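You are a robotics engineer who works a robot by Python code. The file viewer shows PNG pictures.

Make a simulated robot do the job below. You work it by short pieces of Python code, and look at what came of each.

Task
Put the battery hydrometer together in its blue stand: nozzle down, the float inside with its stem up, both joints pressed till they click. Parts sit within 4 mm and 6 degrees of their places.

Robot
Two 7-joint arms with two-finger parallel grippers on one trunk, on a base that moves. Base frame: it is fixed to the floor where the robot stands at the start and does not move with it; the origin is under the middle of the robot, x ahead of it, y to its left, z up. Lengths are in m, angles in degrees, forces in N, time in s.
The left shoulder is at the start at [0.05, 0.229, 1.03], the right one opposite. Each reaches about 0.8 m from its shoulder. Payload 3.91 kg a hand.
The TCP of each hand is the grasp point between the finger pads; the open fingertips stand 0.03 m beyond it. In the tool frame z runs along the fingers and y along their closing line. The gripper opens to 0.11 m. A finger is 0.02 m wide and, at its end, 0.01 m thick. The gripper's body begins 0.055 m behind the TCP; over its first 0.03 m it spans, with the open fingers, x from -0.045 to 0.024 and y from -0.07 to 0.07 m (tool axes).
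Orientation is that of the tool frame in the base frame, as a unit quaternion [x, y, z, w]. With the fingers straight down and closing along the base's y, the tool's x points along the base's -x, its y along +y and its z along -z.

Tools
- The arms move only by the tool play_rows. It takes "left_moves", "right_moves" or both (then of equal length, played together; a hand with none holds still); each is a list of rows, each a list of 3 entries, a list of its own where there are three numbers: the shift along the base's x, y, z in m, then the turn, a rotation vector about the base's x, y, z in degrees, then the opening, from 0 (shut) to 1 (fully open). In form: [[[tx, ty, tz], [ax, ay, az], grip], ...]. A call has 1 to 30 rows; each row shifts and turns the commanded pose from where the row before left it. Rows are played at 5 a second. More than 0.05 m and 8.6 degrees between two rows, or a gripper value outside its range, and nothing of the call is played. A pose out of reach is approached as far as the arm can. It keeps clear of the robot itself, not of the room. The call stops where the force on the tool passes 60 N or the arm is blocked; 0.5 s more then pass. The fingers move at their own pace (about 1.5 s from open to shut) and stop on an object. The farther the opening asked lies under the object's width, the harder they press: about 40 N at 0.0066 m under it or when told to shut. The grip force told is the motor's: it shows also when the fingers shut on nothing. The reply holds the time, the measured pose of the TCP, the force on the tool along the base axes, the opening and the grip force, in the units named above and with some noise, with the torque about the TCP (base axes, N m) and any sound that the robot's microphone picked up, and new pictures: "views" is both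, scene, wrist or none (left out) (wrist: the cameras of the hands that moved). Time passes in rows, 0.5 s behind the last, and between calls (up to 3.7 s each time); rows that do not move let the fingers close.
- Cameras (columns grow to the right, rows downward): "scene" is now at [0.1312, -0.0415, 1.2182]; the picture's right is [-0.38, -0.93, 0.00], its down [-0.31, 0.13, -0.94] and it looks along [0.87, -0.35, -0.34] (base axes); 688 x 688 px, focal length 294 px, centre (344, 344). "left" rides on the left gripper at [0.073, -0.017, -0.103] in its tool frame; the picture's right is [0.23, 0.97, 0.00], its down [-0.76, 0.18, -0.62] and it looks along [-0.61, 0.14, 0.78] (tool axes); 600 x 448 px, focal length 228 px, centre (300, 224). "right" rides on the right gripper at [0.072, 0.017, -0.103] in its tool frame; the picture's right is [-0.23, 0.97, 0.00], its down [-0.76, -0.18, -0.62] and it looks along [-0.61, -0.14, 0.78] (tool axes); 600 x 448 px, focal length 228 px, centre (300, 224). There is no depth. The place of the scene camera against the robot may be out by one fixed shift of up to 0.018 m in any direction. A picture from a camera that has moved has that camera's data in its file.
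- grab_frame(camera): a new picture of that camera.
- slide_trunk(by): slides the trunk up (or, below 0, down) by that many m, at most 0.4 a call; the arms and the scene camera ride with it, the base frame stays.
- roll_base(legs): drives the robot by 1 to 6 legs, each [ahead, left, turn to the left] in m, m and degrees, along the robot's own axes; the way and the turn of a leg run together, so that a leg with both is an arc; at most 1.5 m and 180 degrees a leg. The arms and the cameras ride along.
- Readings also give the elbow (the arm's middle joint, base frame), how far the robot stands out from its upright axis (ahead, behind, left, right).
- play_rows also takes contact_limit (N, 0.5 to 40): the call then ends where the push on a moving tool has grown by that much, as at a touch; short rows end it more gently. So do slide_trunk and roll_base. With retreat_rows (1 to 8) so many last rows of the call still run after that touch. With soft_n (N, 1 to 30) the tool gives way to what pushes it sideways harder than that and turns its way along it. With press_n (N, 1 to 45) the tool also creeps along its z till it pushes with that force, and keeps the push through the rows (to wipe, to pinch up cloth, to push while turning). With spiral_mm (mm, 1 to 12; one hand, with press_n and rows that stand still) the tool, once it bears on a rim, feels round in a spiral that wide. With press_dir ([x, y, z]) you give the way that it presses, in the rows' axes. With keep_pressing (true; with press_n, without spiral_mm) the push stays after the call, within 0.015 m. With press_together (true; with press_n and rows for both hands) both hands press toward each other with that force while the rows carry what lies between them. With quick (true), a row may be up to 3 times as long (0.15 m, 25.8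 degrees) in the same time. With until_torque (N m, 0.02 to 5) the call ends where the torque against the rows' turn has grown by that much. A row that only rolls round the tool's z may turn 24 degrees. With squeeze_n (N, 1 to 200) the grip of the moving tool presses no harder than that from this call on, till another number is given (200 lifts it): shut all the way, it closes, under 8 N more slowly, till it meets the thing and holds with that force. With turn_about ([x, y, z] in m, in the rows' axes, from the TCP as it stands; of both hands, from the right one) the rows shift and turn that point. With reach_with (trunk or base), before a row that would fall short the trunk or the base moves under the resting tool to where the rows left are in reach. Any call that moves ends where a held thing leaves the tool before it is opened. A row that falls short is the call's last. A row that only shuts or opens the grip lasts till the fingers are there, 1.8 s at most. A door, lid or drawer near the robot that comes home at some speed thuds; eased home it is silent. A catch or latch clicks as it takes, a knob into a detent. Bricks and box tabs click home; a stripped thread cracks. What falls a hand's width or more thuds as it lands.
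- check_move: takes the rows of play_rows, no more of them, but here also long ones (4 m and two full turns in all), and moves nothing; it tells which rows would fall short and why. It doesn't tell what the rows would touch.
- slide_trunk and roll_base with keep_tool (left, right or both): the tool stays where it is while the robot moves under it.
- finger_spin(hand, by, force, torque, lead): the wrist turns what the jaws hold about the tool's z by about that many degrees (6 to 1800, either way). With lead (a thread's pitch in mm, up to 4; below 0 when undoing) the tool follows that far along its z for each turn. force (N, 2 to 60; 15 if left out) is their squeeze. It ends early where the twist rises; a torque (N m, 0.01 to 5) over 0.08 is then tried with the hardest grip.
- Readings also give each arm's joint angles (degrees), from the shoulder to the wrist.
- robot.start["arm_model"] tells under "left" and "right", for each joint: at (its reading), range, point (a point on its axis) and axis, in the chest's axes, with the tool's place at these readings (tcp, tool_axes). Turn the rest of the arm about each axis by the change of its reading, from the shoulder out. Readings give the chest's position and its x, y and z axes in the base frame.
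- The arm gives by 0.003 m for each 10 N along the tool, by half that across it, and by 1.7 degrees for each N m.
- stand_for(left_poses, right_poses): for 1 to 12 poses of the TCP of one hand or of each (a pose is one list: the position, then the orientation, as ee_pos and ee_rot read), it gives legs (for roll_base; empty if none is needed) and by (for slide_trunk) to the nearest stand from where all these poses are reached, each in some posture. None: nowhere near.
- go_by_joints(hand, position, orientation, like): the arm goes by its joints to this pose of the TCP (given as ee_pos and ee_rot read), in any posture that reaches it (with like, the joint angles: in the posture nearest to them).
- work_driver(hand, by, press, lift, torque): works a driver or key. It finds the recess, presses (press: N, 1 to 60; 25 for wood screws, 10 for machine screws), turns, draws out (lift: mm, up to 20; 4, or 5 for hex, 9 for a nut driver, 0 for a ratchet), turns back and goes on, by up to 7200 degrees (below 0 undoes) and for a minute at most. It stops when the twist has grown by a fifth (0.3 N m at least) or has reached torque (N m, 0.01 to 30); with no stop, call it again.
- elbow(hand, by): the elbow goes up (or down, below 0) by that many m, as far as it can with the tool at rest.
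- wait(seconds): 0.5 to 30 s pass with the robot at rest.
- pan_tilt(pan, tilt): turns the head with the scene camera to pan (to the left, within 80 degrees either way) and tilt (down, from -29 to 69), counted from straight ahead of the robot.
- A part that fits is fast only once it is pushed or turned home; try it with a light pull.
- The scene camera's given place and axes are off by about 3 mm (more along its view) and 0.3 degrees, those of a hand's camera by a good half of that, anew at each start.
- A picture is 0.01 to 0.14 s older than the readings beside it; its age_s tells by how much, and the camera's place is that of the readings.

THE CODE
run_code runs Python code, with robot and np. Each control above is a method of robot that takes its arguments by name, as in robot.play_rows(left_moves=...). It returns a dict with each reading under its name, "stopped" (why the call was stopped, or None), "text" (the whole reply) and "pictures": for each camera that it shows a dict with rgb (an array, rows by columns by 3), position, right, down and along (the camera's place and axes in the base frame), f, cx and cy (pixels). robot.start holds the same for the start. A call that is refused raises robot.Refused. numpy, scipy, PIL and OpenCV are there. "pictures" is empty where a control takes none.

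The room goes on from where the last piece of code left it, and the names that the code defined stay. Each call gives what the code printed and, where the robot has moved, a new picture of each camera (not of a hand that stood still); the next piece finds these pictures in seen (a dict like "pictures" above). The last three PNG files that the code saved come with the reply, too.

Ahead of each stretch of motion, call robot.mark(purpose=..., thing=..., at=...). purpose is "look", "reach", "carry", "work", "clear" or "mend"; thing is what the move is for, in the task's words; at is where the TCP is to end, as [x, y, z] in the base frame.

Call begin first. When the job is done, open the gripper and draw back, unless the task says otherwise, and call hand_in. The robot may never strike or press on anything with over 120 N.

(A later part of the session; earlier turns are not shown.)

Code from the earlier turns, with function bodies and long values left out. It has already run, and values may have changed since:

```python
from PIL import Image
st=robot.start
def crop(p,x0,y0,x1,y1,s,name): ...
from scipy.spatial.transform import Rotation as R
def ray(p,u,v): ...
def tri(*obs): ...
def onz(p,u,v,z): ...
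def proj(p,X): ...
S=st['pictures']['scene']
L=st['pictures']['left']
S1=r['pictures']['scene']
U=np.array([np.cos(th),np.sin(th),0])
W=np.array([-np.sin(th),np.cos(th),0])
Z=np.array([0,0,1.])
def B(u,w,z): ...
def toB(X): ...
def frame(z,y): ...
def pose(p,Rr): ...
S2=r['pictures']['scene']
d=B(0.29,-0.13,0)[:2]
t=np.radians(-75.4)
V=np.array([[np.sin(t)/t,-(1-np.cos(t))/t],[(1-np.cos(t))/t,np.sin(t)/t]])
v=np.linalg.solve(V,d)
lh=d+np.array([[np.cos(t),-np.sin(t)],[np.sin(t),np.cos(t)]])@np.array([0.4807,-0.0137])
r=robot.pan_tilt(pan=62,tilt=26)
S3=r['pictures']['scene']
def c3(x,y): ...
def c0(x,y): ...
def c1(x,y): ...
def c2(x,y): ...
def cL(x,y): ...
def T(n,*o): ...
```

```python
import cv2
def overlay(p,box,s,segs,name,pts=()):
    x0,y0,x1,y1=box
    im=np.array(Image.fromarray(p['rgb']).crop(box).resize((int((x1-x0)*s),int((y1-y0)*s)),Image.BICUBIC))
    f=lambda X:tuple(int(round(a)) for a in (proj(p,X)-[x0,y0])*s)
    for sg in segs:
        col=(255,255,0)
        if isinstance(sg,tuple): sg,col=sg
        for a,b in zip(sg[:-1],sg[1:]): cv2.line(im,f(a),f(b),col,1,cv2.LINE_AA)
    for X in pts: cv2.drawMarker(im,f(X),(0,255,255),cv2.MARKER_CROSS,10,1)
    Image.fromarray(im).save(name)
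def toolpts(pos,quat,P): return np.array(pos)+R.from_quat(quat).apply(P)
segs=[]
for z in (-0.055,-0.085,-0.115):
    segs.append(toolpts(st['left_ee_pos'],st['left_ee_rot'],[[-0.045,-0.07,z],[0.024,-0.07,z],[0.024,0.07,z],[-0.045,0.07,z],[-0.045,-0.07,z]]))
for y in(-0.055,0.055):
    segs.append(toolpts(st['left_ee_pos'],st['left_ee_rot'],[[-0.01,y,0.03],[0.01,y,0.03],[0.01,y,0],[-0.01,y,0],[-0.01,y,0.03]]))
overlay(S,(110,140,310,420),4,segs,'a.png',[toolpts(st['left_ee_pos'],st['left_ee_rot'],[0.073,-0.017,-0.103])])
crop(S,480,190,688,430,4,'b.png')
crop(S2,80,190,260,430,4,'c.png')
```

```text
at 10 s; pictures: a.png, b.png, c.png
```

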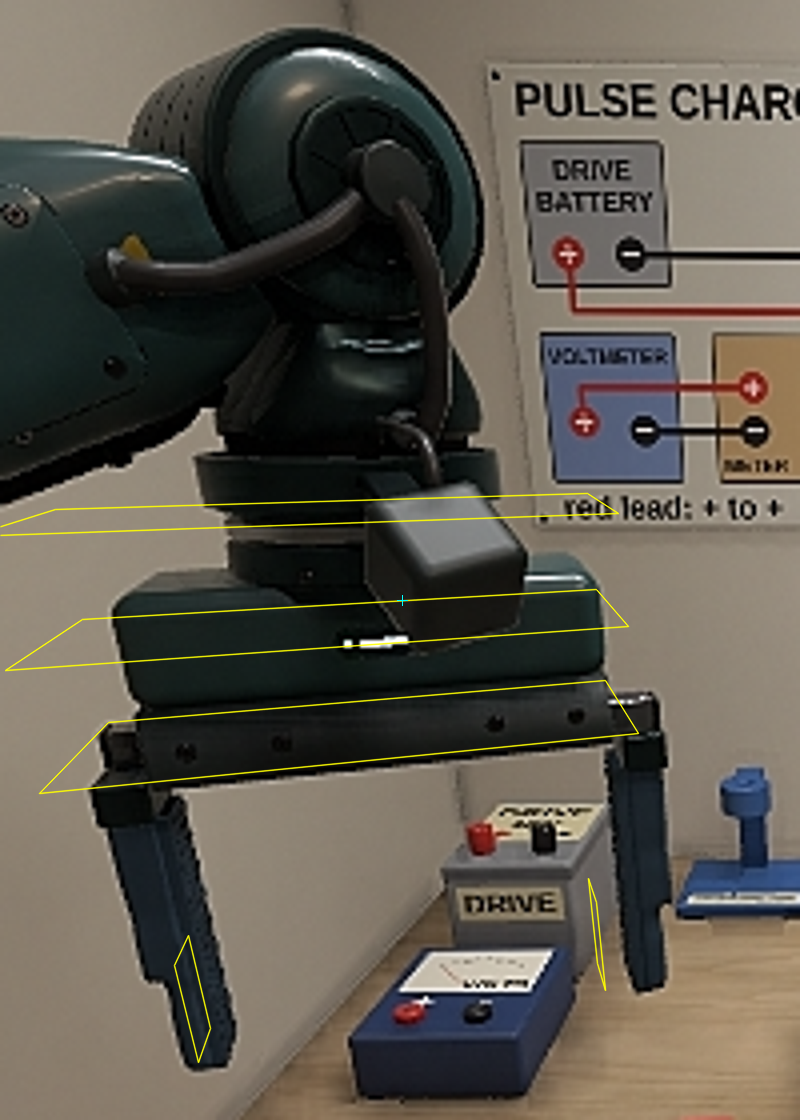

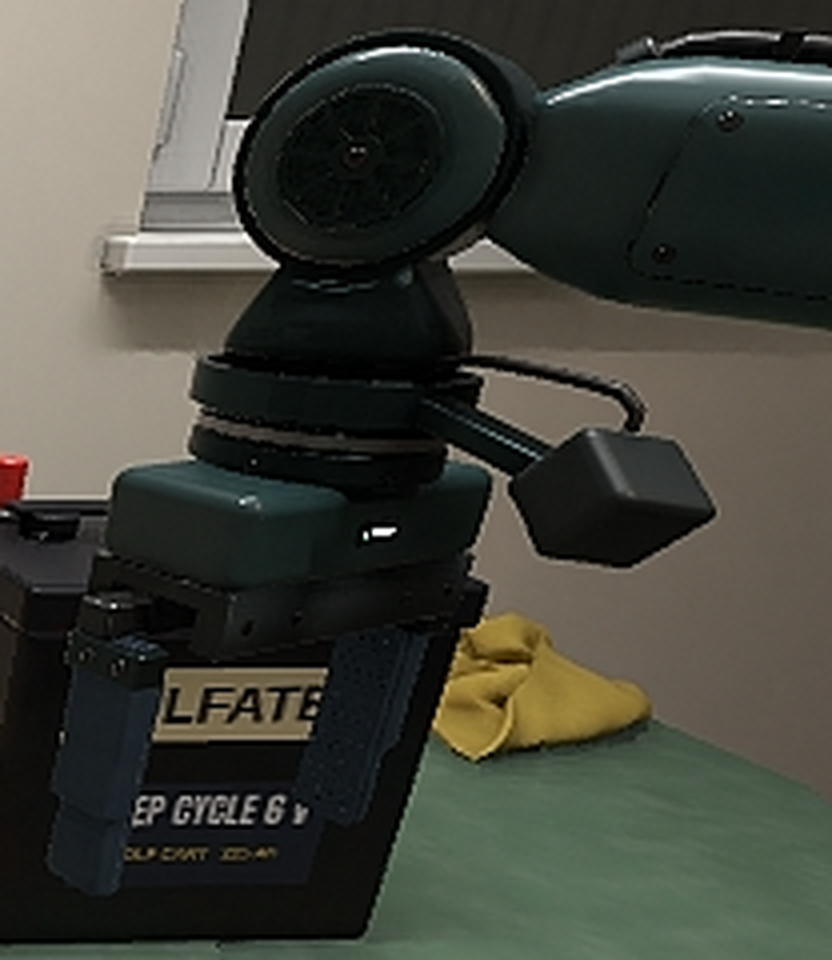

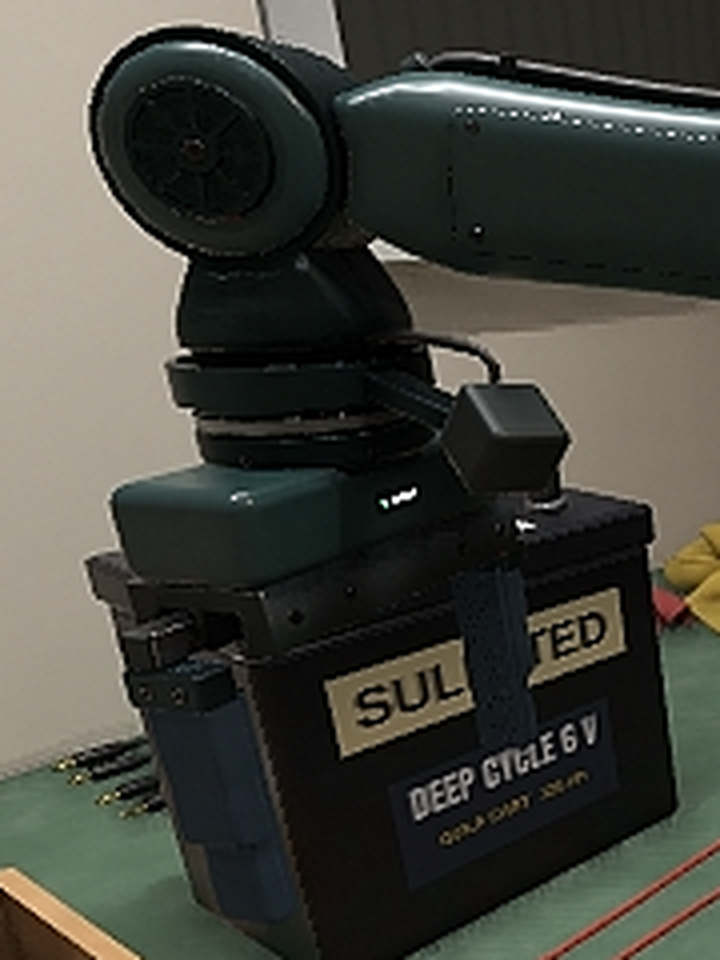

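```python
from scipy.spatial.transform import Slerp, RotationSpline
from scipy.interpolate import CubicSpline, PchipInterpolator
AM=st['arm_model']['left']
def fk(q,rd):
    Cp=np.array(rd['chest position']);Ca=np.array(rd['chest axes']).T
    Rm=np.eye(3);t=np.zeros(3);P=[];A=[]
    for i in range(7):
        p=np.array(AM['point'][i]);a=np.array(AM['axis'][i]);a=a/np.linalg.norm(a)
        P.append(Cp+Ca@(Rm@p+t));A.append(Ca@Rm@a)
        Ri=R.from_rotvec(a*np.radians(q[i]-AM['at'][i])).as_matrix()
        t=Rm@(p-Ri@p)+t;Rm=Rm@Ri
    return Cp+Ca@(Rm@np.array(AM['tcp'])+t),R.from_matrix(Ca@Rm@np.array(AM['tool_axes']).T),np.array(P),np.array(A)
lo,hi=np.array(AM['range']).T
def ik(q,p,Rt,rd,n=40):
    q=np.array(q,float)
    for it in range(n):
        x,Rx,P,A=fk(q,rd)
        e=np.r_[p-x,(Rt*Rx.inv()).as_rotvec()*0.3]
        if np.linalg.norm(e)<1e-4:break
        J=np.r_[np.cross(A,x-P).T,A.T*0.3]
        m=np.minimum(q-lo,hi-q);wt=np.clip(m/20,0.15,1)
        dq=wt*((J*wt).T@np.linalg.solve((J*wt)@(J*wt).T+1e-4*np.eye(6),e))
        q=np.clip(q+np.clip(np.degrees(dq),-8,8),lo,hi)
    return q,np.linalg.norm(e)
last=r
def cur(rd=None):
    rd=rd or last
    return np.array(rd['left_ee_pos']),R.from_quat(rd['left_ee_rot'])
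def path(wps,g0,g1=None,vmax=0.04,wmax=7.5,start=None,ease=True,n=None):
    """smooth path through waypoints [(p,R)], returns rows and poses"""
    p0,R0=start or cur()
    Ps=np.array([p0]+[w[0] for w in wps]);Rs=R.concatenate([R0]+[w[1] for w in wps])
    ds=[max(np.linalg.norm(Ps[i+1]-Ps[i])/vmax,np.degrees((Rs[i+1]*Rs[i].inv()).magnitude())/wmax,1e-3) for i in range(len(wps))]
    s=np.r_[0,np.cumsum(ds)]
    fp=PchipInterpolator(s,np.array([toB(p) for p in Ps]));fr=Slerp(s,Rs)
    N=n or max(1,int(np.ceil(s[-1]+(2 if ease and s[-1]>1.5 else 0))))
    while True:
        wgt=np.ones(N)
        if ease and N>=4: wgt[[0,-1]]=0.35;wgt[[1,-2]]=0.75
        ss=np.clip(np.r_[0,np.cumsum(wgt)]/wgt.sum()*s[-1],0,s[-1])
        pp=np.array([B(*a) for a in fp(ss)]);rr=fr(ss)
        dp=np.diff(pp,axis=0);dr=np.degrees((rr[1:]*rr[:-1].inv()).as_rotvec())
        if np.linalg.norm(dp,axis=1).max()<0.0495 and np.linalg.norm(dr,axis=1).max()<8.5:break
        N+=1
    g1=g0 if g1 is None else g1
    gs=np.linspace(g0,g1,N+1)[1:]
    rows=[[dp[i].tolist(),dr[i].tolist(),float(gs[i])] for i in range(N)]
    return rows,[(pp[i+1],rr[i+1]) for i in range(N)]
def sim(poses,q=None,every=3):
    q=q if q is not None else last['left_joint angles']
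    for i,(p,Rt) in enumerate(poses):
        q,e=ik(q,p,Rt,last)
        if i%every==0 or i==len(poses)-1:
            P=fk(q,last)[2];print(i,toB(p).round(3),q.round(0),'err %.4f'%e,'elbow',toB(P[3]).round(2),'wrist',toB(P[5]).round(2))
    return q
def fzx(z,x):
    z=np.array(z,float);z/=np.linalg.norm(z);x=np.array(x,float);x-=z*(x@z);x/=np.linalg.norm(x)
    return R.from_matrix(np.c_[x,np.cross(z,x),z])
def hz(a): return U*np.cos(np.radians(a))+W*np.sin(np.radians(a))
print(fk(last['left_joint angles'],last)[0],last['left_ee_pos'])
wps=[(B(0.70,-0.28,1.075),fzx(-Z,hz(195))),(B(0.90,-0.17,1.02),fzx(-Z,hz(262)))]
rows,poses=path(wps,1,0.8)
print(len(rows));q=sim(poses)
print(robot.check_move(left_moves=rows)['text'])
rows2,poses2=path([(B(0.99,-0.19,0.90),fzx(-Z,-W)),(B(0.99,-0.19,0.825),fzx(-Z,-W))],1,start=poses[-1]);q=sim(poses2,q)
rows2,poses2=path([(B(0.99,-0.19,0.98),fzx(-Z,-W)),(B(1.0,-0.05,1.05),fzx(-Z+U*.7-W*.3,-W+Z+U*.3)),(B(1.13,0.147,1.02),fzx(U,Z))],1,start=poses2[-1]);q=sim(poses2,q)
```

```text
[ 0.333  -0.6899  1.0723] [0.3336, -0.69, 1.0723]
21
0 [ 0.557 -0.519  1.073] [ 111.    5.  -77.   65.  -76.  112. -113.] err 0.0000 elbow [ 0.68 -0.27  1.15] wrist [ 0.56 -0.52  1.26]
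3 [ 0.593 -0.434  1.074] [112.  22. -76.  87. -69. 112. -86.] err 0.0000 elbow [ 0.74 -0.2   1.14] wrist [ 0.59 -0.43  1.26]
6 [ 0.638 -0.355  1.075] [116.  39. -78. 102. -63. 112. -66.] err 0.0000 elbow [ 0.78 -0.12  1.14] wrist [ 0.64 -0.35  1.26]
9 [ 0.688 -0.292  1.075] [123.  53. -85. 108. -60. 113. -54.] err 0.0000 elbow [ 0.79 -0.04  1.14] wrist [ 0.69 -0.29  1.26]
12 [ 0.743 -0.244  1.07 ] [132.  64. -96. 108. -61. 114. -45.] err 0.0000 elbow [0.79 0.02 1.13] wrist [ 0.74 -0.24  1.26]
15 [ 0.805 -0.205  1.054] [ 139.   72. -107.  104.  -68.  115.  -38.] err 0.0000 elbow [0.78 0.06 1.11] wrist [ 0.81 -0.2   1.24]
18 [ 0.874 -0.177  1.03 ] [ 137.   77. -110.   96.  -77.  115.  -31.] err 0.0000 elbow [0.78 0.08 1.09] wrist [ 0.87 -0.18  1.22]
20 [ 0.9  -0.17  1.02] [ 134.   77. -108.   91.  -80.  114.  -29.] err 0.0000 elbow [0.79 0.08 1.08] wrist [ 0.9  -0.17  1.21]
every row is in reach
0 [ 0.912 -0.173  1.011] [ 129.   77. -105.   89.  -82.  113.  -30.] err 0.0000 elbow [0.79 0.07 1.08] wrist [ 0.91 -0.17  1.2 ]
3 [ 0.983 -0.188  0.933] [103.  73. -90.  74. -90. 103. -36.] err 0.0000 elbow [0.8  0.04 1.05] wrist [ 0.98 -0.19  1.12]
6 [ 0.99  -0.19   0.839] [ 92.  74. -93.  75. -89.  89. -35.] err 0.0000 elbow [0.8  0.04 1.03] wrist [ 0.99 -0.19  1.03]
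7 [ 0.99  -0.19   0.825] [ 90.  74. -93.  74. -89.  87. -35.] err 0.0000 elbow [0.8  0.04 1.03] wrist [ 0.99 -0.19  1.02]
0 [ 0.99  -0.19   0.843] [ 92.  74. -92.  75. -89.  90. -35.] err 0.0000 elbow [0.8  0.04 1.03] wrist [ 0.99 -0.19  1.03]
3 [ 0.99 -0.19  0.96] [105.  71. -88.  70. -91. 107. -36.] err 0.0000 elbow [0.8  0.03 1.06] wrist [ 0.99 -0.19  1.15]
6 [ 0.991 -0.164  1.015] [110.  78. -83.  79. -96. 106. -25.] err 0.0000 elbow [0.79 0.07 1.06] wrist [ 0.96 -0.14  1.2 ]
9 [ 0.997 -0.084  1.046] [ 114.   94.  -78.   93. -103.   99.  -16.] err 0.0000 elbow [0.76 0.14 1.03] wrist [ 0.91 -0.04  1.21]
12 [ 1.008 -0.017  1.05 ] [ 116.  109.  -78.  103. -110.   84.   -9.] err 0.0000 elbow [0.7 0.2 1. ] wrist [0.88 0.03 1.18]
15 [1.04  0.045 1.047] [ 120.  120.  -84.  104. -118.   64.   -1.] err 0.0000 elbow [0.66 0.22 0.96] wrist [0.88 0.09 1.13]
18 [1.089 0.105 1.036] [ 128.  124.  -95.   97. -133.   42.   12.] err 0.0000 elbow [0.65 0.22 0.93] wrist [0.9  0.13 1.07]
21 [1.13  0.147 1.02 ] [ 142.  124. -106.   86. -150.   28.   25.] err 0.0000 elbow [0.67 0.19 0.9 ] wrist [0.94 0.15 1.02]
at 10 s; pictures: scene
```

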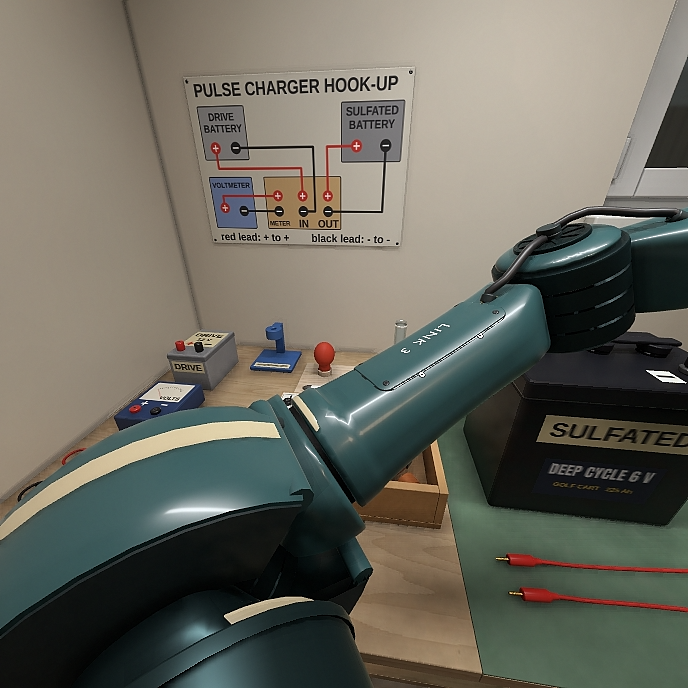

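```python
HP={}
def go(rows,name=None,views='both',**kw):
    global last
    r=robot.play_rows(left_moves=rows,views=views,**kw)
    last=r
    p,Rt=cur(r);M=Rt.as_matrix()
    print('stopped:',r['stopped'],'| t',r['clock'],'| tcp',toB(p),'z',toB(M[:,2]).round(3),'x',toB(M[:,0]).round(3))
    print('  F',toB(r['left_ft_force']).round(1),'T',toB(r['left_ft_torque']).round(2),'grip',r['left_gripper_width'],r['left_gripper_force'],'q',r['left_joint angles'],'elbow',toB(r['left_elbow']).round(3),'chest z',r['chest position'][2])
    known=('clock','left_','right_','trunk travel','robot x','stands out','chest','head pan')
    for l in r['text'].split('\n'):
        if not l.startswith(known): print('  >>',l)
    if name and 'left' in r['pictures']:
        HP[name]=dict(r['pictures']['left'],tcp=p,rot=Rt,width=r['left_gripper_width'])
    if name and 'scene' in r['pictures']:
        HP[name+'_s']=r['pictures']['scene']
    return r
def mark(purpose,thing,p): robot.mark(purpose=purpose,thing=thing,at=[round(float(a),4) for a in p])
zt_=-Z*np.cos(np.radians(12))+U*np.sin(np.radians(12))
wps=[(B(0.72,-0.28,1.075),fzx(-Z+0.12*hz(-45),hz(195))),(B(0.93,-0.17,1.02),fzx(zt_,hz(266)))]
rows,poses=path(wps,1,0.8)
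print(len(rows),robot.check_move(left_moves=rows)['text'])
mark('reach','nozzle',wps[-1][0])
r=go(rows,'a1')
crop(HP['a1'],0,0,600,330,2.5,'a.png')
```

```text
21 every row is in reach
stopped: None | t 14.4 | tcp [ 0.9304 -0.1691  1.0199] z [ 0.205  0.006 -0.979] x [-0.065 -0.998 -0.019]
  F [-0.3 -0.3 -0.1] T [-0.01  0.01 -0.01] grip 0.0874 0.0 q [129.0, 78.4, -103.0, 94.0, -92.2, 110.6, -26.9] elbow [0.789 0.082 1.076] chest z 1.0294
  >> left joints allow a turn about the tool's z of: [140.0, -190.0]
at 14 s; pictures: scene, left, a.png
```

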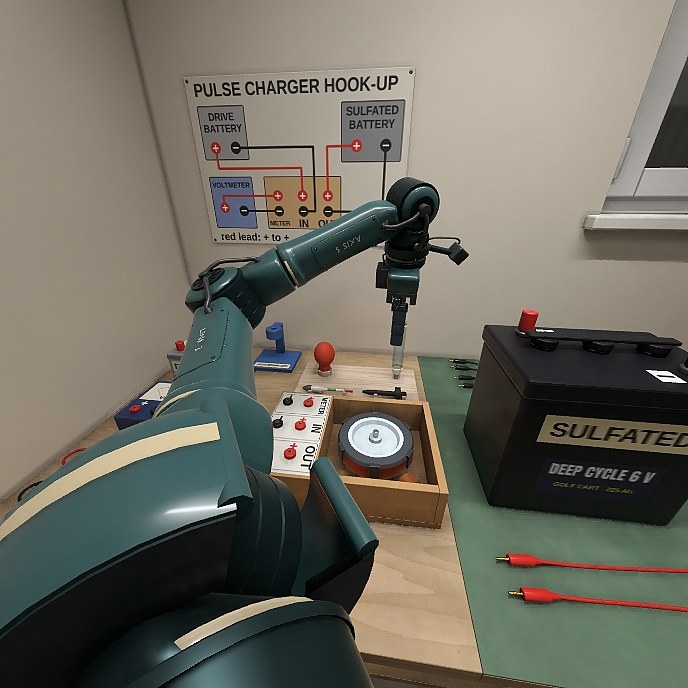

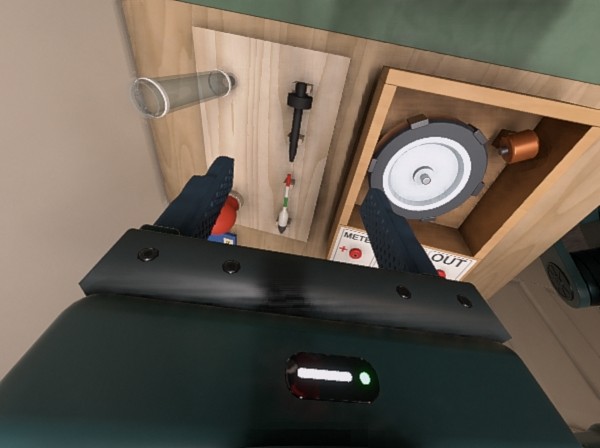

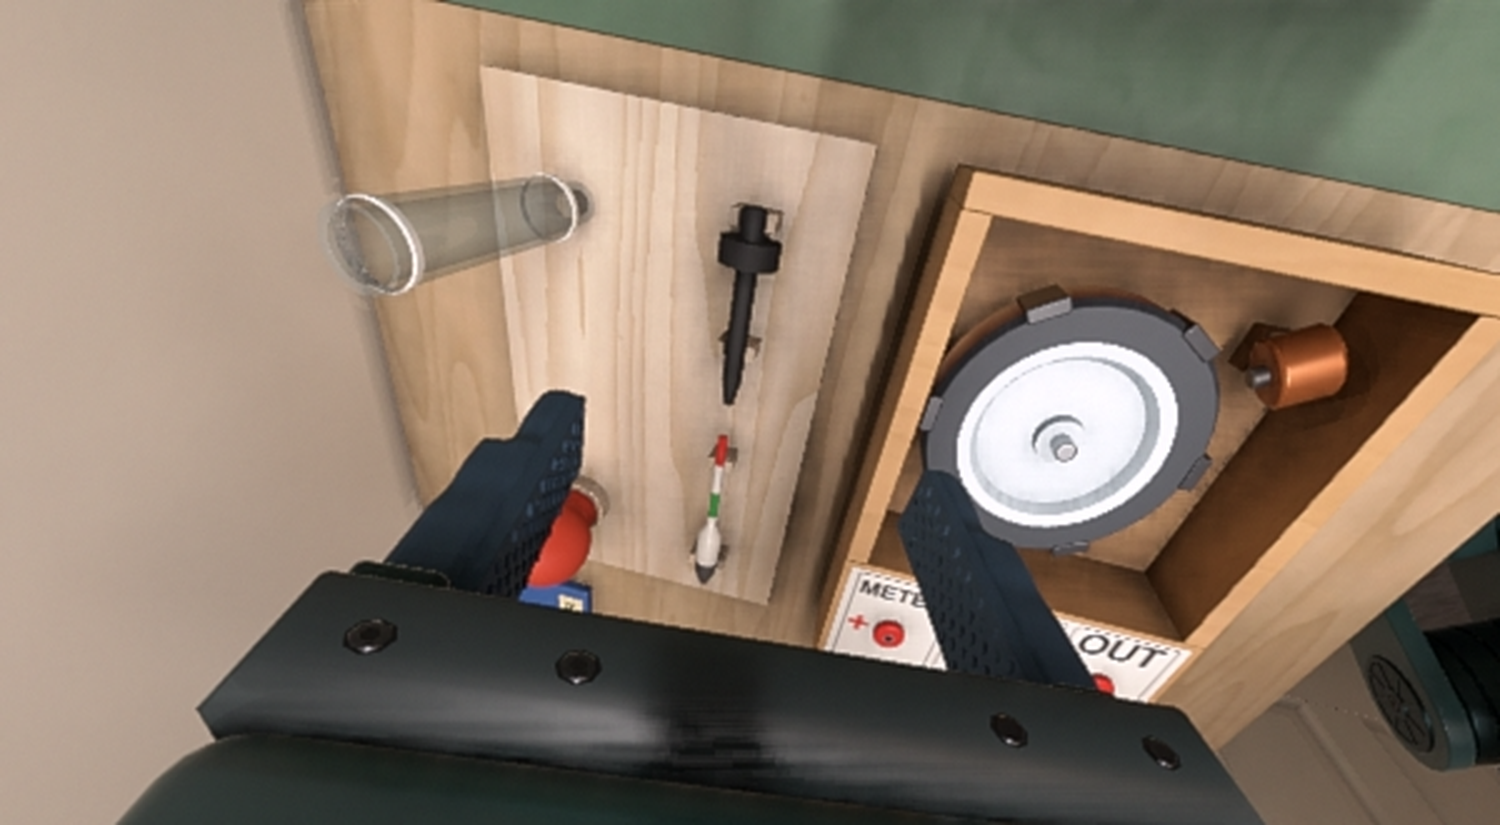

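```python
def avg(cam,n=6):
    fs=[robot.grab_frame(camera=cam) for i in range(n)]
    ps=[f['pictures'][cam] for f in fs]
    p=dict(ps[-1]);p['rgb']=np.mean([a['rgb'].astype(float) for a in ps],0).round().astype(np.uint8)
    for k in('position','right','down','along'): p[k]=np.mean([a[k] for a in ps],0)
    if cam=='left' and 'left_ee_pos' in fs[-1]:
        p['tcp']=np.mean([f['left_ee_pos'] for f in fs],0);p['rot']=R.from_quat([f['left_ee_rot'] for f in fs]).mean();p['width']=fs[-1]['left_gripper_width']
    return p,fs[-1]
pa,f=avg('left');print(f.keys(),f.get('clock'))
HP['a1'].update(pa)
HP['a1_s'],_=avg('scene')
def grid(p,box,s,name,step=10,gamma=1.0,segs=(),pts=()):
    x0,y0,x1,y1=box
    rgb=(255*(p['rgb']/255.)**gamma).astype(np.uint8)
    im=np.array(Image.fromarray(rgb).crop(box).resize((int((x1-x0)*s),int((y1-y0)*s)),Image.BICUBIC))
    for x in range((x0//step+1)*step,x1,step):
        cv2.line(im,(int((x-x0)*s),0),(int((x-x0)*s),8),(0,255,255),1);cv2.putText(im,str(x),(int((x-x0)*s)-12,20),0,0.4,(0,0,255),1)
    for y in range((y0//step+1)*step,y1,step):
        cv2.line(im,(0,int((y-y0)*s)),(8,int((y-y0)*s)),(0,255,255),1);cv2.putText(im,str(y),(10,int((y-y0)*s)+4),0,0.4,(0,0,255),1)
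    f=lambda X:tuple(int(round(a*16)) for a in (proj(p,X)-[x0,y0])*s)
    for sg in segs:
        col=(255,255,0)
        if isinstance(sg,tuple): sg,col=sg
        for a,b in zip(sg[:-1],sg[1:]): cv2.line(im,f(a),f(b),col,1,cv2.LINE_AA,4)
    for X in pts: cv2.drawMarker(im,tuple(a//16 for a in f(X)),(0,255,255),cv2.MARKER_CROSS,10,1)
    if name: Image.fromarray(im).save(name)
    return im
grid(HP['a1'],(250,70,340,245),6,'a.png',gamma=0.7)
grid(HP['a1_s'],(290,335,430,410),10,'b.png',gamma=0.8)
grid(HP['a1'],(115,50,255,135),9,'c.png');
```

```text
dict_keys(['stopped', 'text', 'taken', 'pictures']) None
at 14 s; pictures: a.png, b.png, c.png
```

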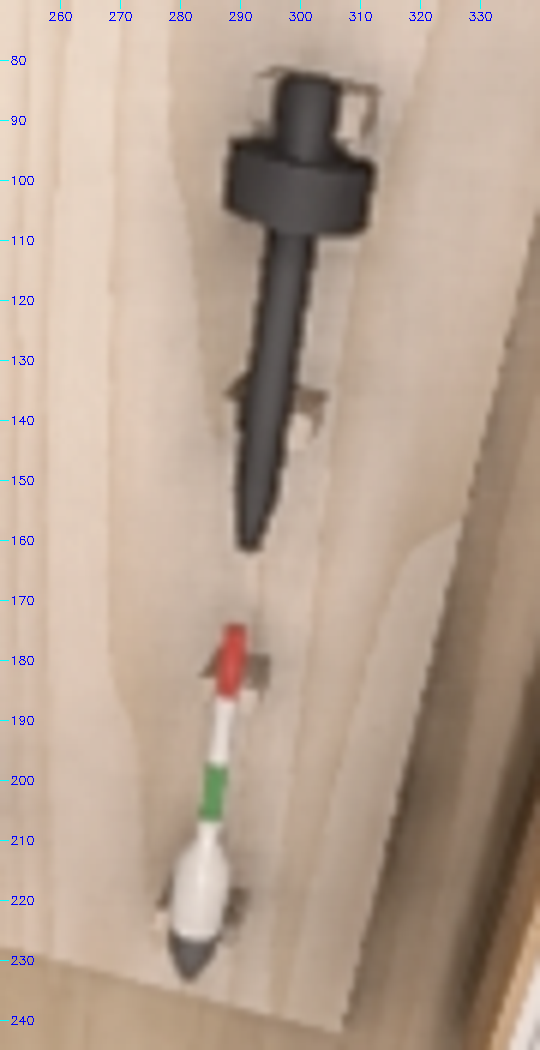

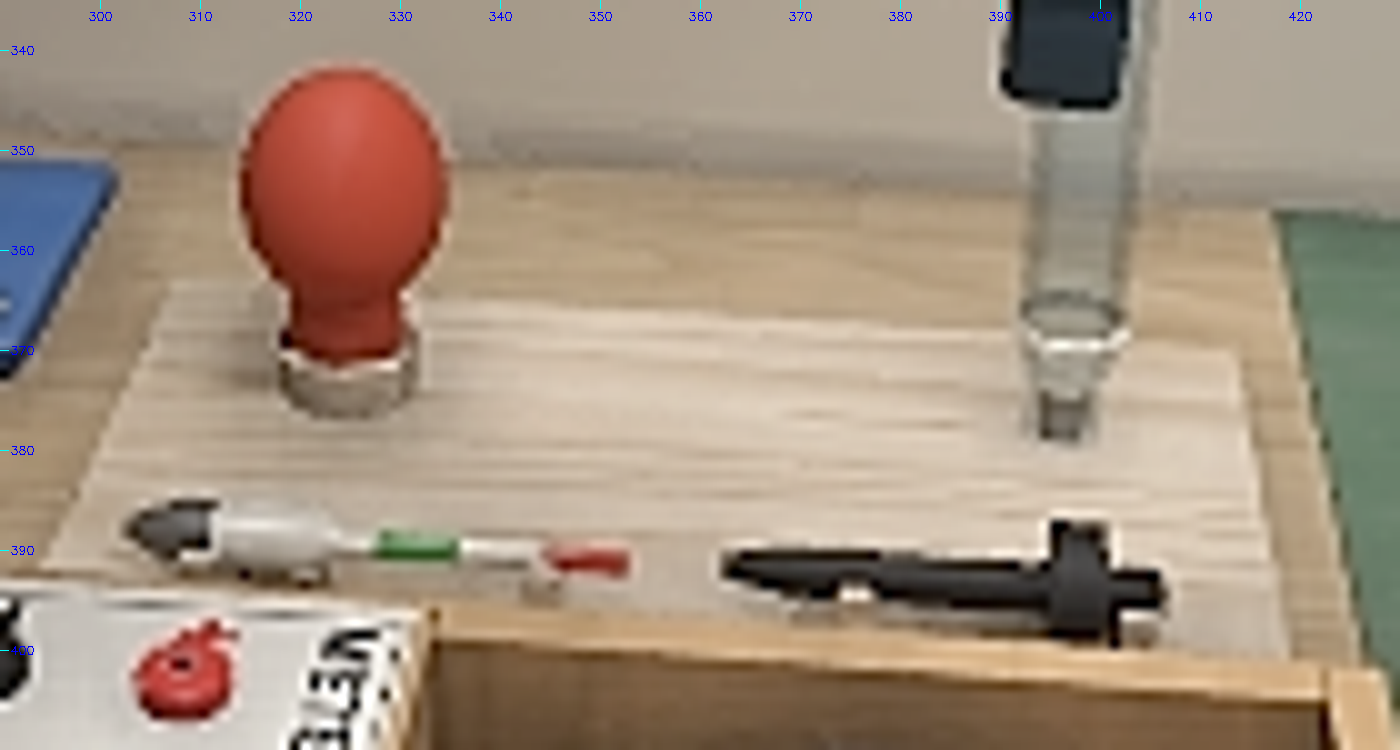

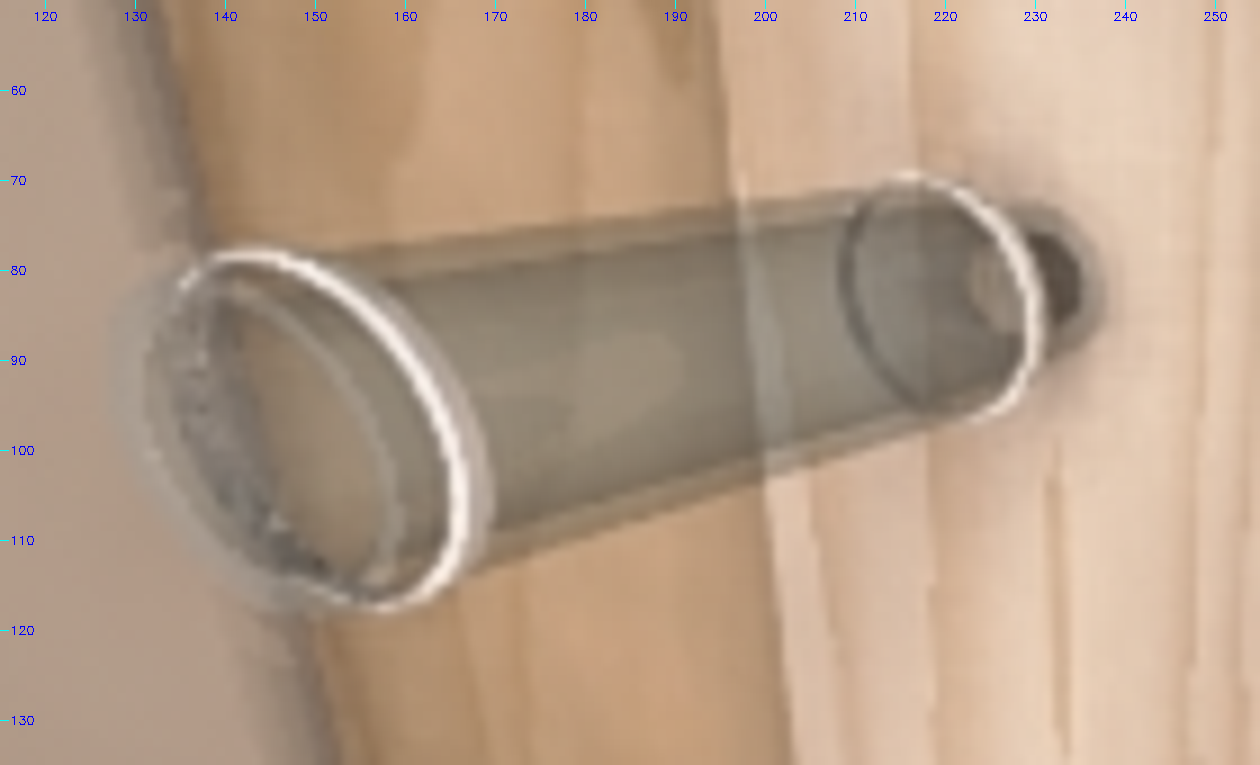

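```python
A1=HP['a1'];A1s=HP['a1_s']
T('noz tip',(A1,291.3,161.3),(A1s,362.2,391.5))
T('noz plug end',(A1,301.5,83.5),(A1s,406.7,394.2))
T('collar c',(A1,299.8,100.5),(A1s,398,393.6))
T('float stem end',(A1,289,174.7),(A1s,352.8,391.3))
T('float tip',(A1,281.3,233.3),(A1s,302.5,388))
T('tray BR',(A1,192.5,26.5),(A1s,413.3,370))
T('peg top',(A1,227,82),(A1s,396.3,374.5))
T('barrel ring low',(A1,219.5,83),(A1s,397.4,367))
T('box BR top',(A1,389,68),(A1s,428,402.5))
T('tube top',(A1,147,97),(S3,401.2,323.3))
for z in (0.785,0.79,0.795):
    print(z,[toB(onz(A1,u,v,z)).round(4) for u,v in ((192.5,26.5),(350.5,58),(307,242))])
segs=[]
w=A1['width']/2
for y in(-w,w):
    for y2 in (y,y+np.sign(y)*0.01):
        segs.append(A1['tcp']+A1['rot'].apply([[-0.01,y2,0.03],[0.01,y2,0.03],[0.01,y2,0],[-0.01,y2,0],[-0.01,y2,0.03]]))
for z in (-0.055,-0.085):
    segs.append(A1['tcp']+A1['rot'].apply([[-0.045,-0.058,z],[0.024,-0.058,z],[0.024,0.058,z],[-0.045,0.058,z],[-0.045,-0.058,z]]))
grid(A1s,(365,230,480,355),8,'a.png',gamma=0.6,segs=segs,pts=[A1['position']])
grid(A1,(130,140,470,300),4,'b.png',step=20,gamma=0.6,segs=segs);
```

```text
noz tip [ 0.9745 -0.1087  0.8138] [0.0033, 0.0033]
noz plug end [ 0.9758 -0.2077  0.8141] [0.0049, 0.0049]
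collar c [ 0.9749 -0.189   0.8145] [0.0041, 0.0041]
float stem end [ 0.9751 -0.0868  0.8124] [0.0036, 0.0036]
float tip [0.9734 0.0314 0.813 ] [0.0032, 0.0032]
tray BR [ 1.1217 -0.2376  0.7929] [0.0042, 0.0042]
peg top [ 1.0736 -0.1894  0.8049] [0.0041, 0.0041]
barrel ring low [ 1.0718 -0.1905  0.8284] [0.0038, 0.0038]
box BR top [ 0.8896 -0.2394  0.8576] [0.0039, 0.0039]
tube top [ 1.0702 -0.1913  0.949 ] [0.0028, 0.0028]
0.785 [array([ 1.128 , -0.2334,  0.785 ]), array([ 0.9288, -0.2354,  0.785 ]), array([0.9255, 0.0654, 0.785 ])]
0.79 [array([ 1.1249, -0.2335,  0.79  ]), array([ 0.9287, -0.2356,  0.79  ]), array([0.9255, 0.0609, 0.79  ])]
0.795 [array([ 1.1218, -0.2336,  0.795 ]), array([ 0.9285, -0.2357,  0.795 ]), array([0.9254, 0.0563, 0.795 ])]
at 14 s; pictures: a.png, b.png
```

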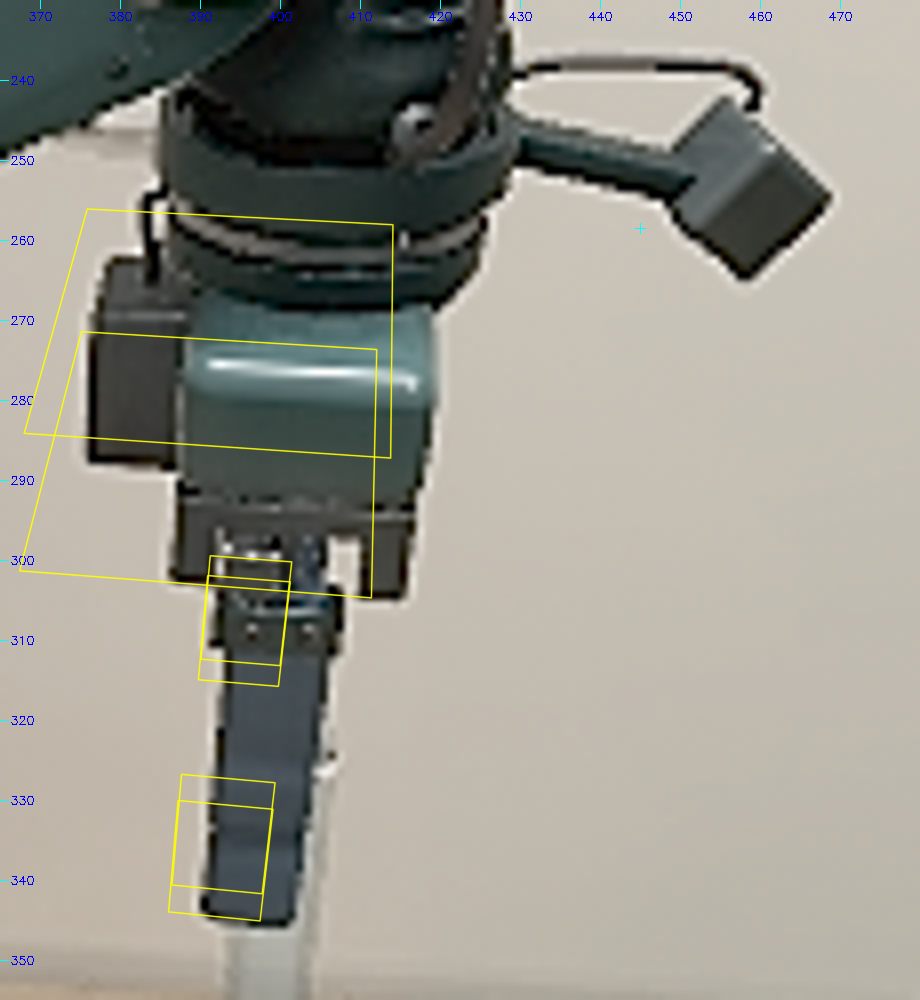

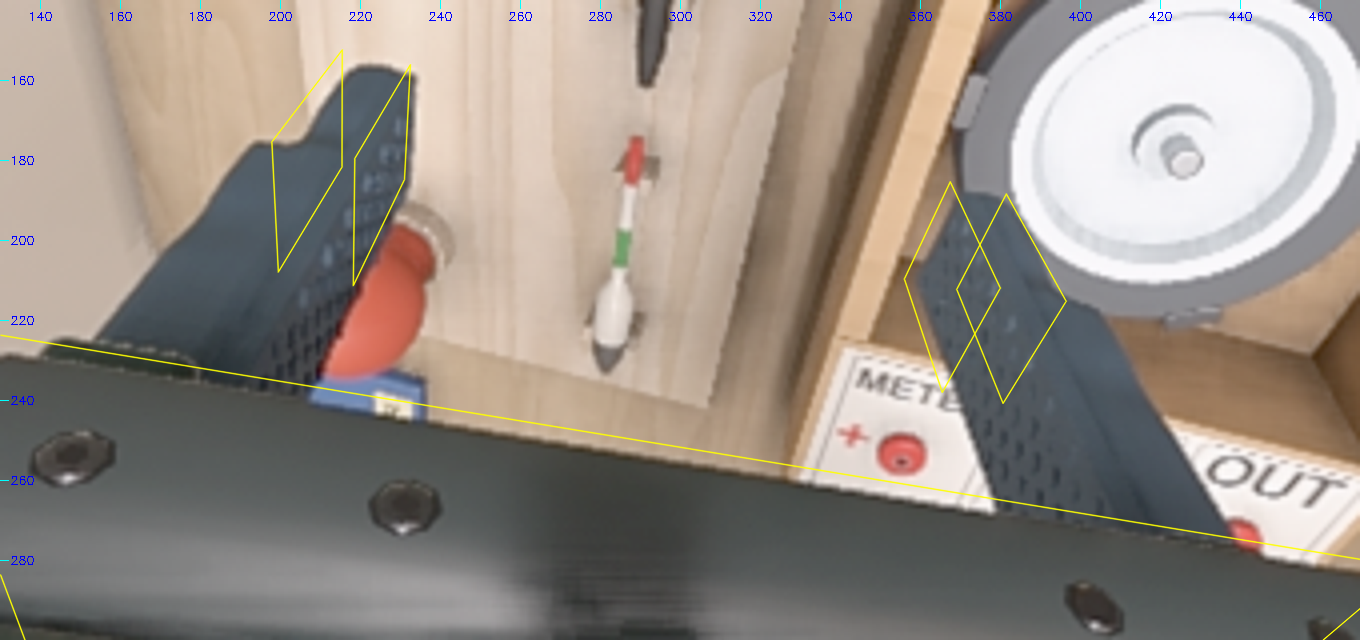

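```python
print([toB(onz(A1s,485,325,z)).round(3) for z in (0.97,0.99)], toB(onz(A1s,463,425,0.787)))
tgt=B(0.975,-0.193,0.882)
rows,poses=path([(B(0.962,-0.187,0.96),fzx(-Z+0.07*U,hz(269))),(tgt,fzx(-Z,-W))],0.8,0.5,vmax=0.03)
print(len(rows),robot.check_move(left_moves=rows)['text'])
mark('reach','nozzle',B(0.975,-0.193,0.833))
r=go(rows,'a2')
def snap(name,n=6,scene=True):
    HP[name].update(avg('left',n)[0])
    if scene: HP[name+'_s']=avg('scene',n)[0]
    return HP[name]
A2=snap('a2')
grid(A2,(220,70,400,270),5,'a.png',gamma=0.7);
```

```text
[array([ 1.024, -0.365,  0.97 ]), array([ 0.972, -0.346,  0.99 ])] [ 0.9163 -0.3266  0.787 ]
7 every row is in reach
stopped: None | t 16.3 | tcp [ 0.9744 -0.1933  0.8831] z [ 0.006 -0.002 -1.   ] x [-0.002 -1.     0.002]
  F [ 0.4  0.1 -0.3] T [ 0.01  0.01 -0.01] grip 0.0543 0.1 q [111.5, 74.4, -110.3, 79.1, -84.7, 91.2, -31.7] elbow [0.799 0.054 1.061] chest z 1.0303
  >> left joints allow a turn about the tool's z of: [140.0, -200.0]
at 16 s; pictures: scene, left, a.png
```

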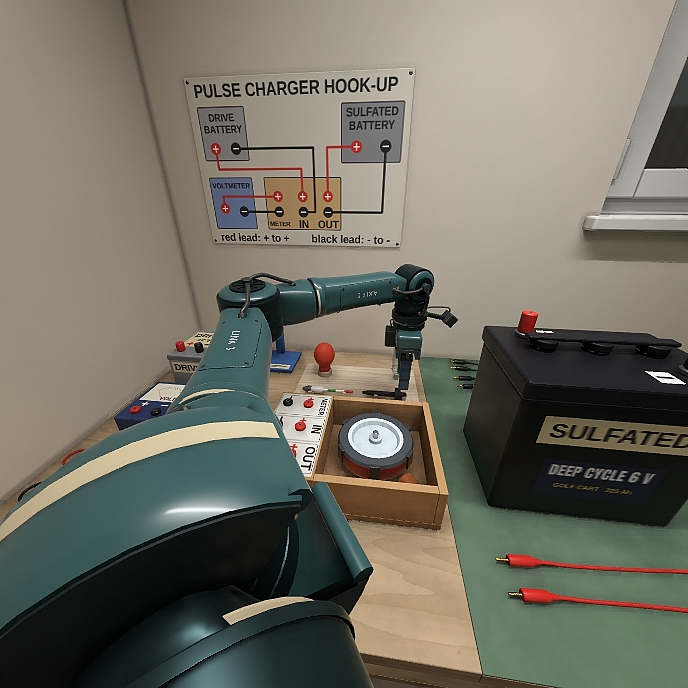

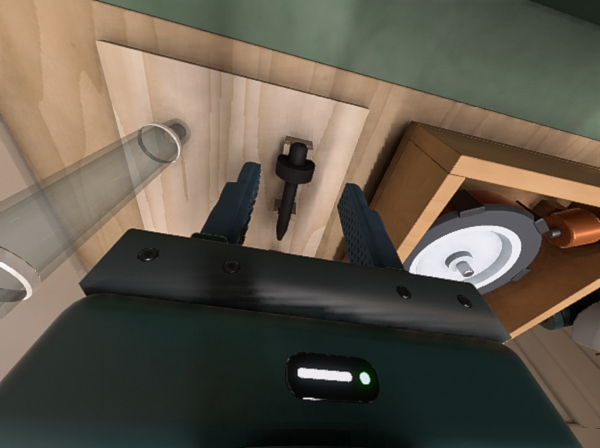

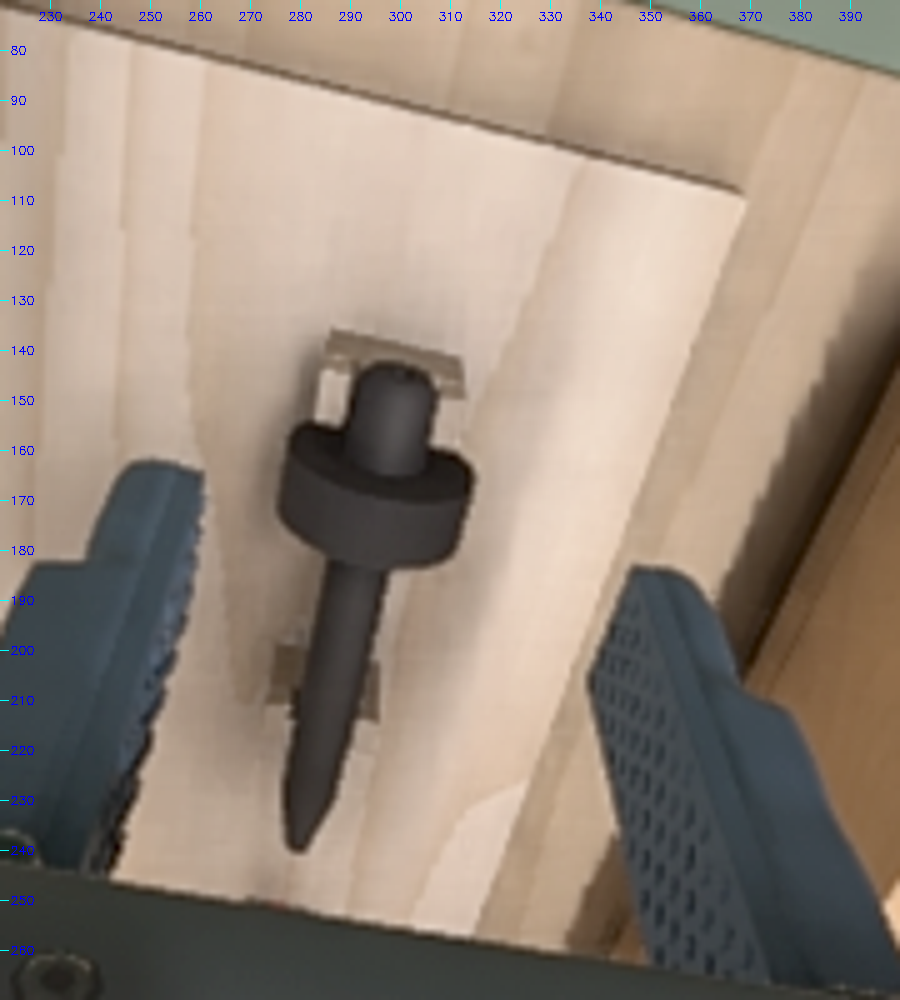

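```python
def montage(items,name,r=9,s=12,cols=6,gamma=0.75):
    tiles=[]
    for lab,p,u,v in items:
        u0,v0=int(round(u))-r,int(round(v))-r
        rgb=(255*(p['rgb']/255.)**gamma).astype(np.uint8)
        im=np.array(Image.fromarray(rgb).crop((u0,v0,u0+2*r,v0+2*r)).resize((2*r*s,2*r*s),Image.BICUBIC))
        c=(int((u-u0)*s),int((v-v0)*s))
        for dx,dy in((1,0),(-1,0),(0,1),(0,-1)): cv2.line(im,(c[0]+dx*5,c[1]+dy*5),(c[0]+dx*16,c[1]+dy*16),(0,255,255),1)
        cv2.putText(im,'%s %.1f,%.1f'%(lab,u,v),(3,12),0,0.42,(255,0,0),1)
        im[-1]=0;im[:,-1]=0
        tiles.append(im)
    while len(tiles)%cols:tiles.append(np.zeros_like(tiles[0]))
    Image.fromarray(np.vstack([np.hstack(tiles[i:i+cols]) for i in range(0,len(tiles),cols)])).save(name)
A2s=HP['a2_s']
items=[('trayBR',A1,192.5,26.5),('trayBR',A2,96.5,40.5),('trayBR',A1s,413.3,370),
('trayFR',A1,350.5,58),('trayFR',A2,369,109),('trayFL',A1,307,242),
('boxBRt',A1,389,68),('boxBRt',A2,461,155),('boxBRt',A1s,428,402.5),
('boxBRin',A1,397,86),('boxBRin',A2,466,177),('boxBRin',A1s,423,405),
('axle',A1,426,180),('axle',A2,467,271),('axle',A1s,375,433),
('tip',A1,291.3,161.3),('tip',A2,279.5,239.5),('tip',A1s,362.2,391.5),
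('f1',A2,260.5,164.5),('f2',A2,346.5,183),('f3',A2,337.5,206),('f1',A1,233.5,158.5),('f2',A1,371,188),('f3',A1,360,207)]
montage(items,'a.png')
```

```text
at 16 s; pictures: a.png
```

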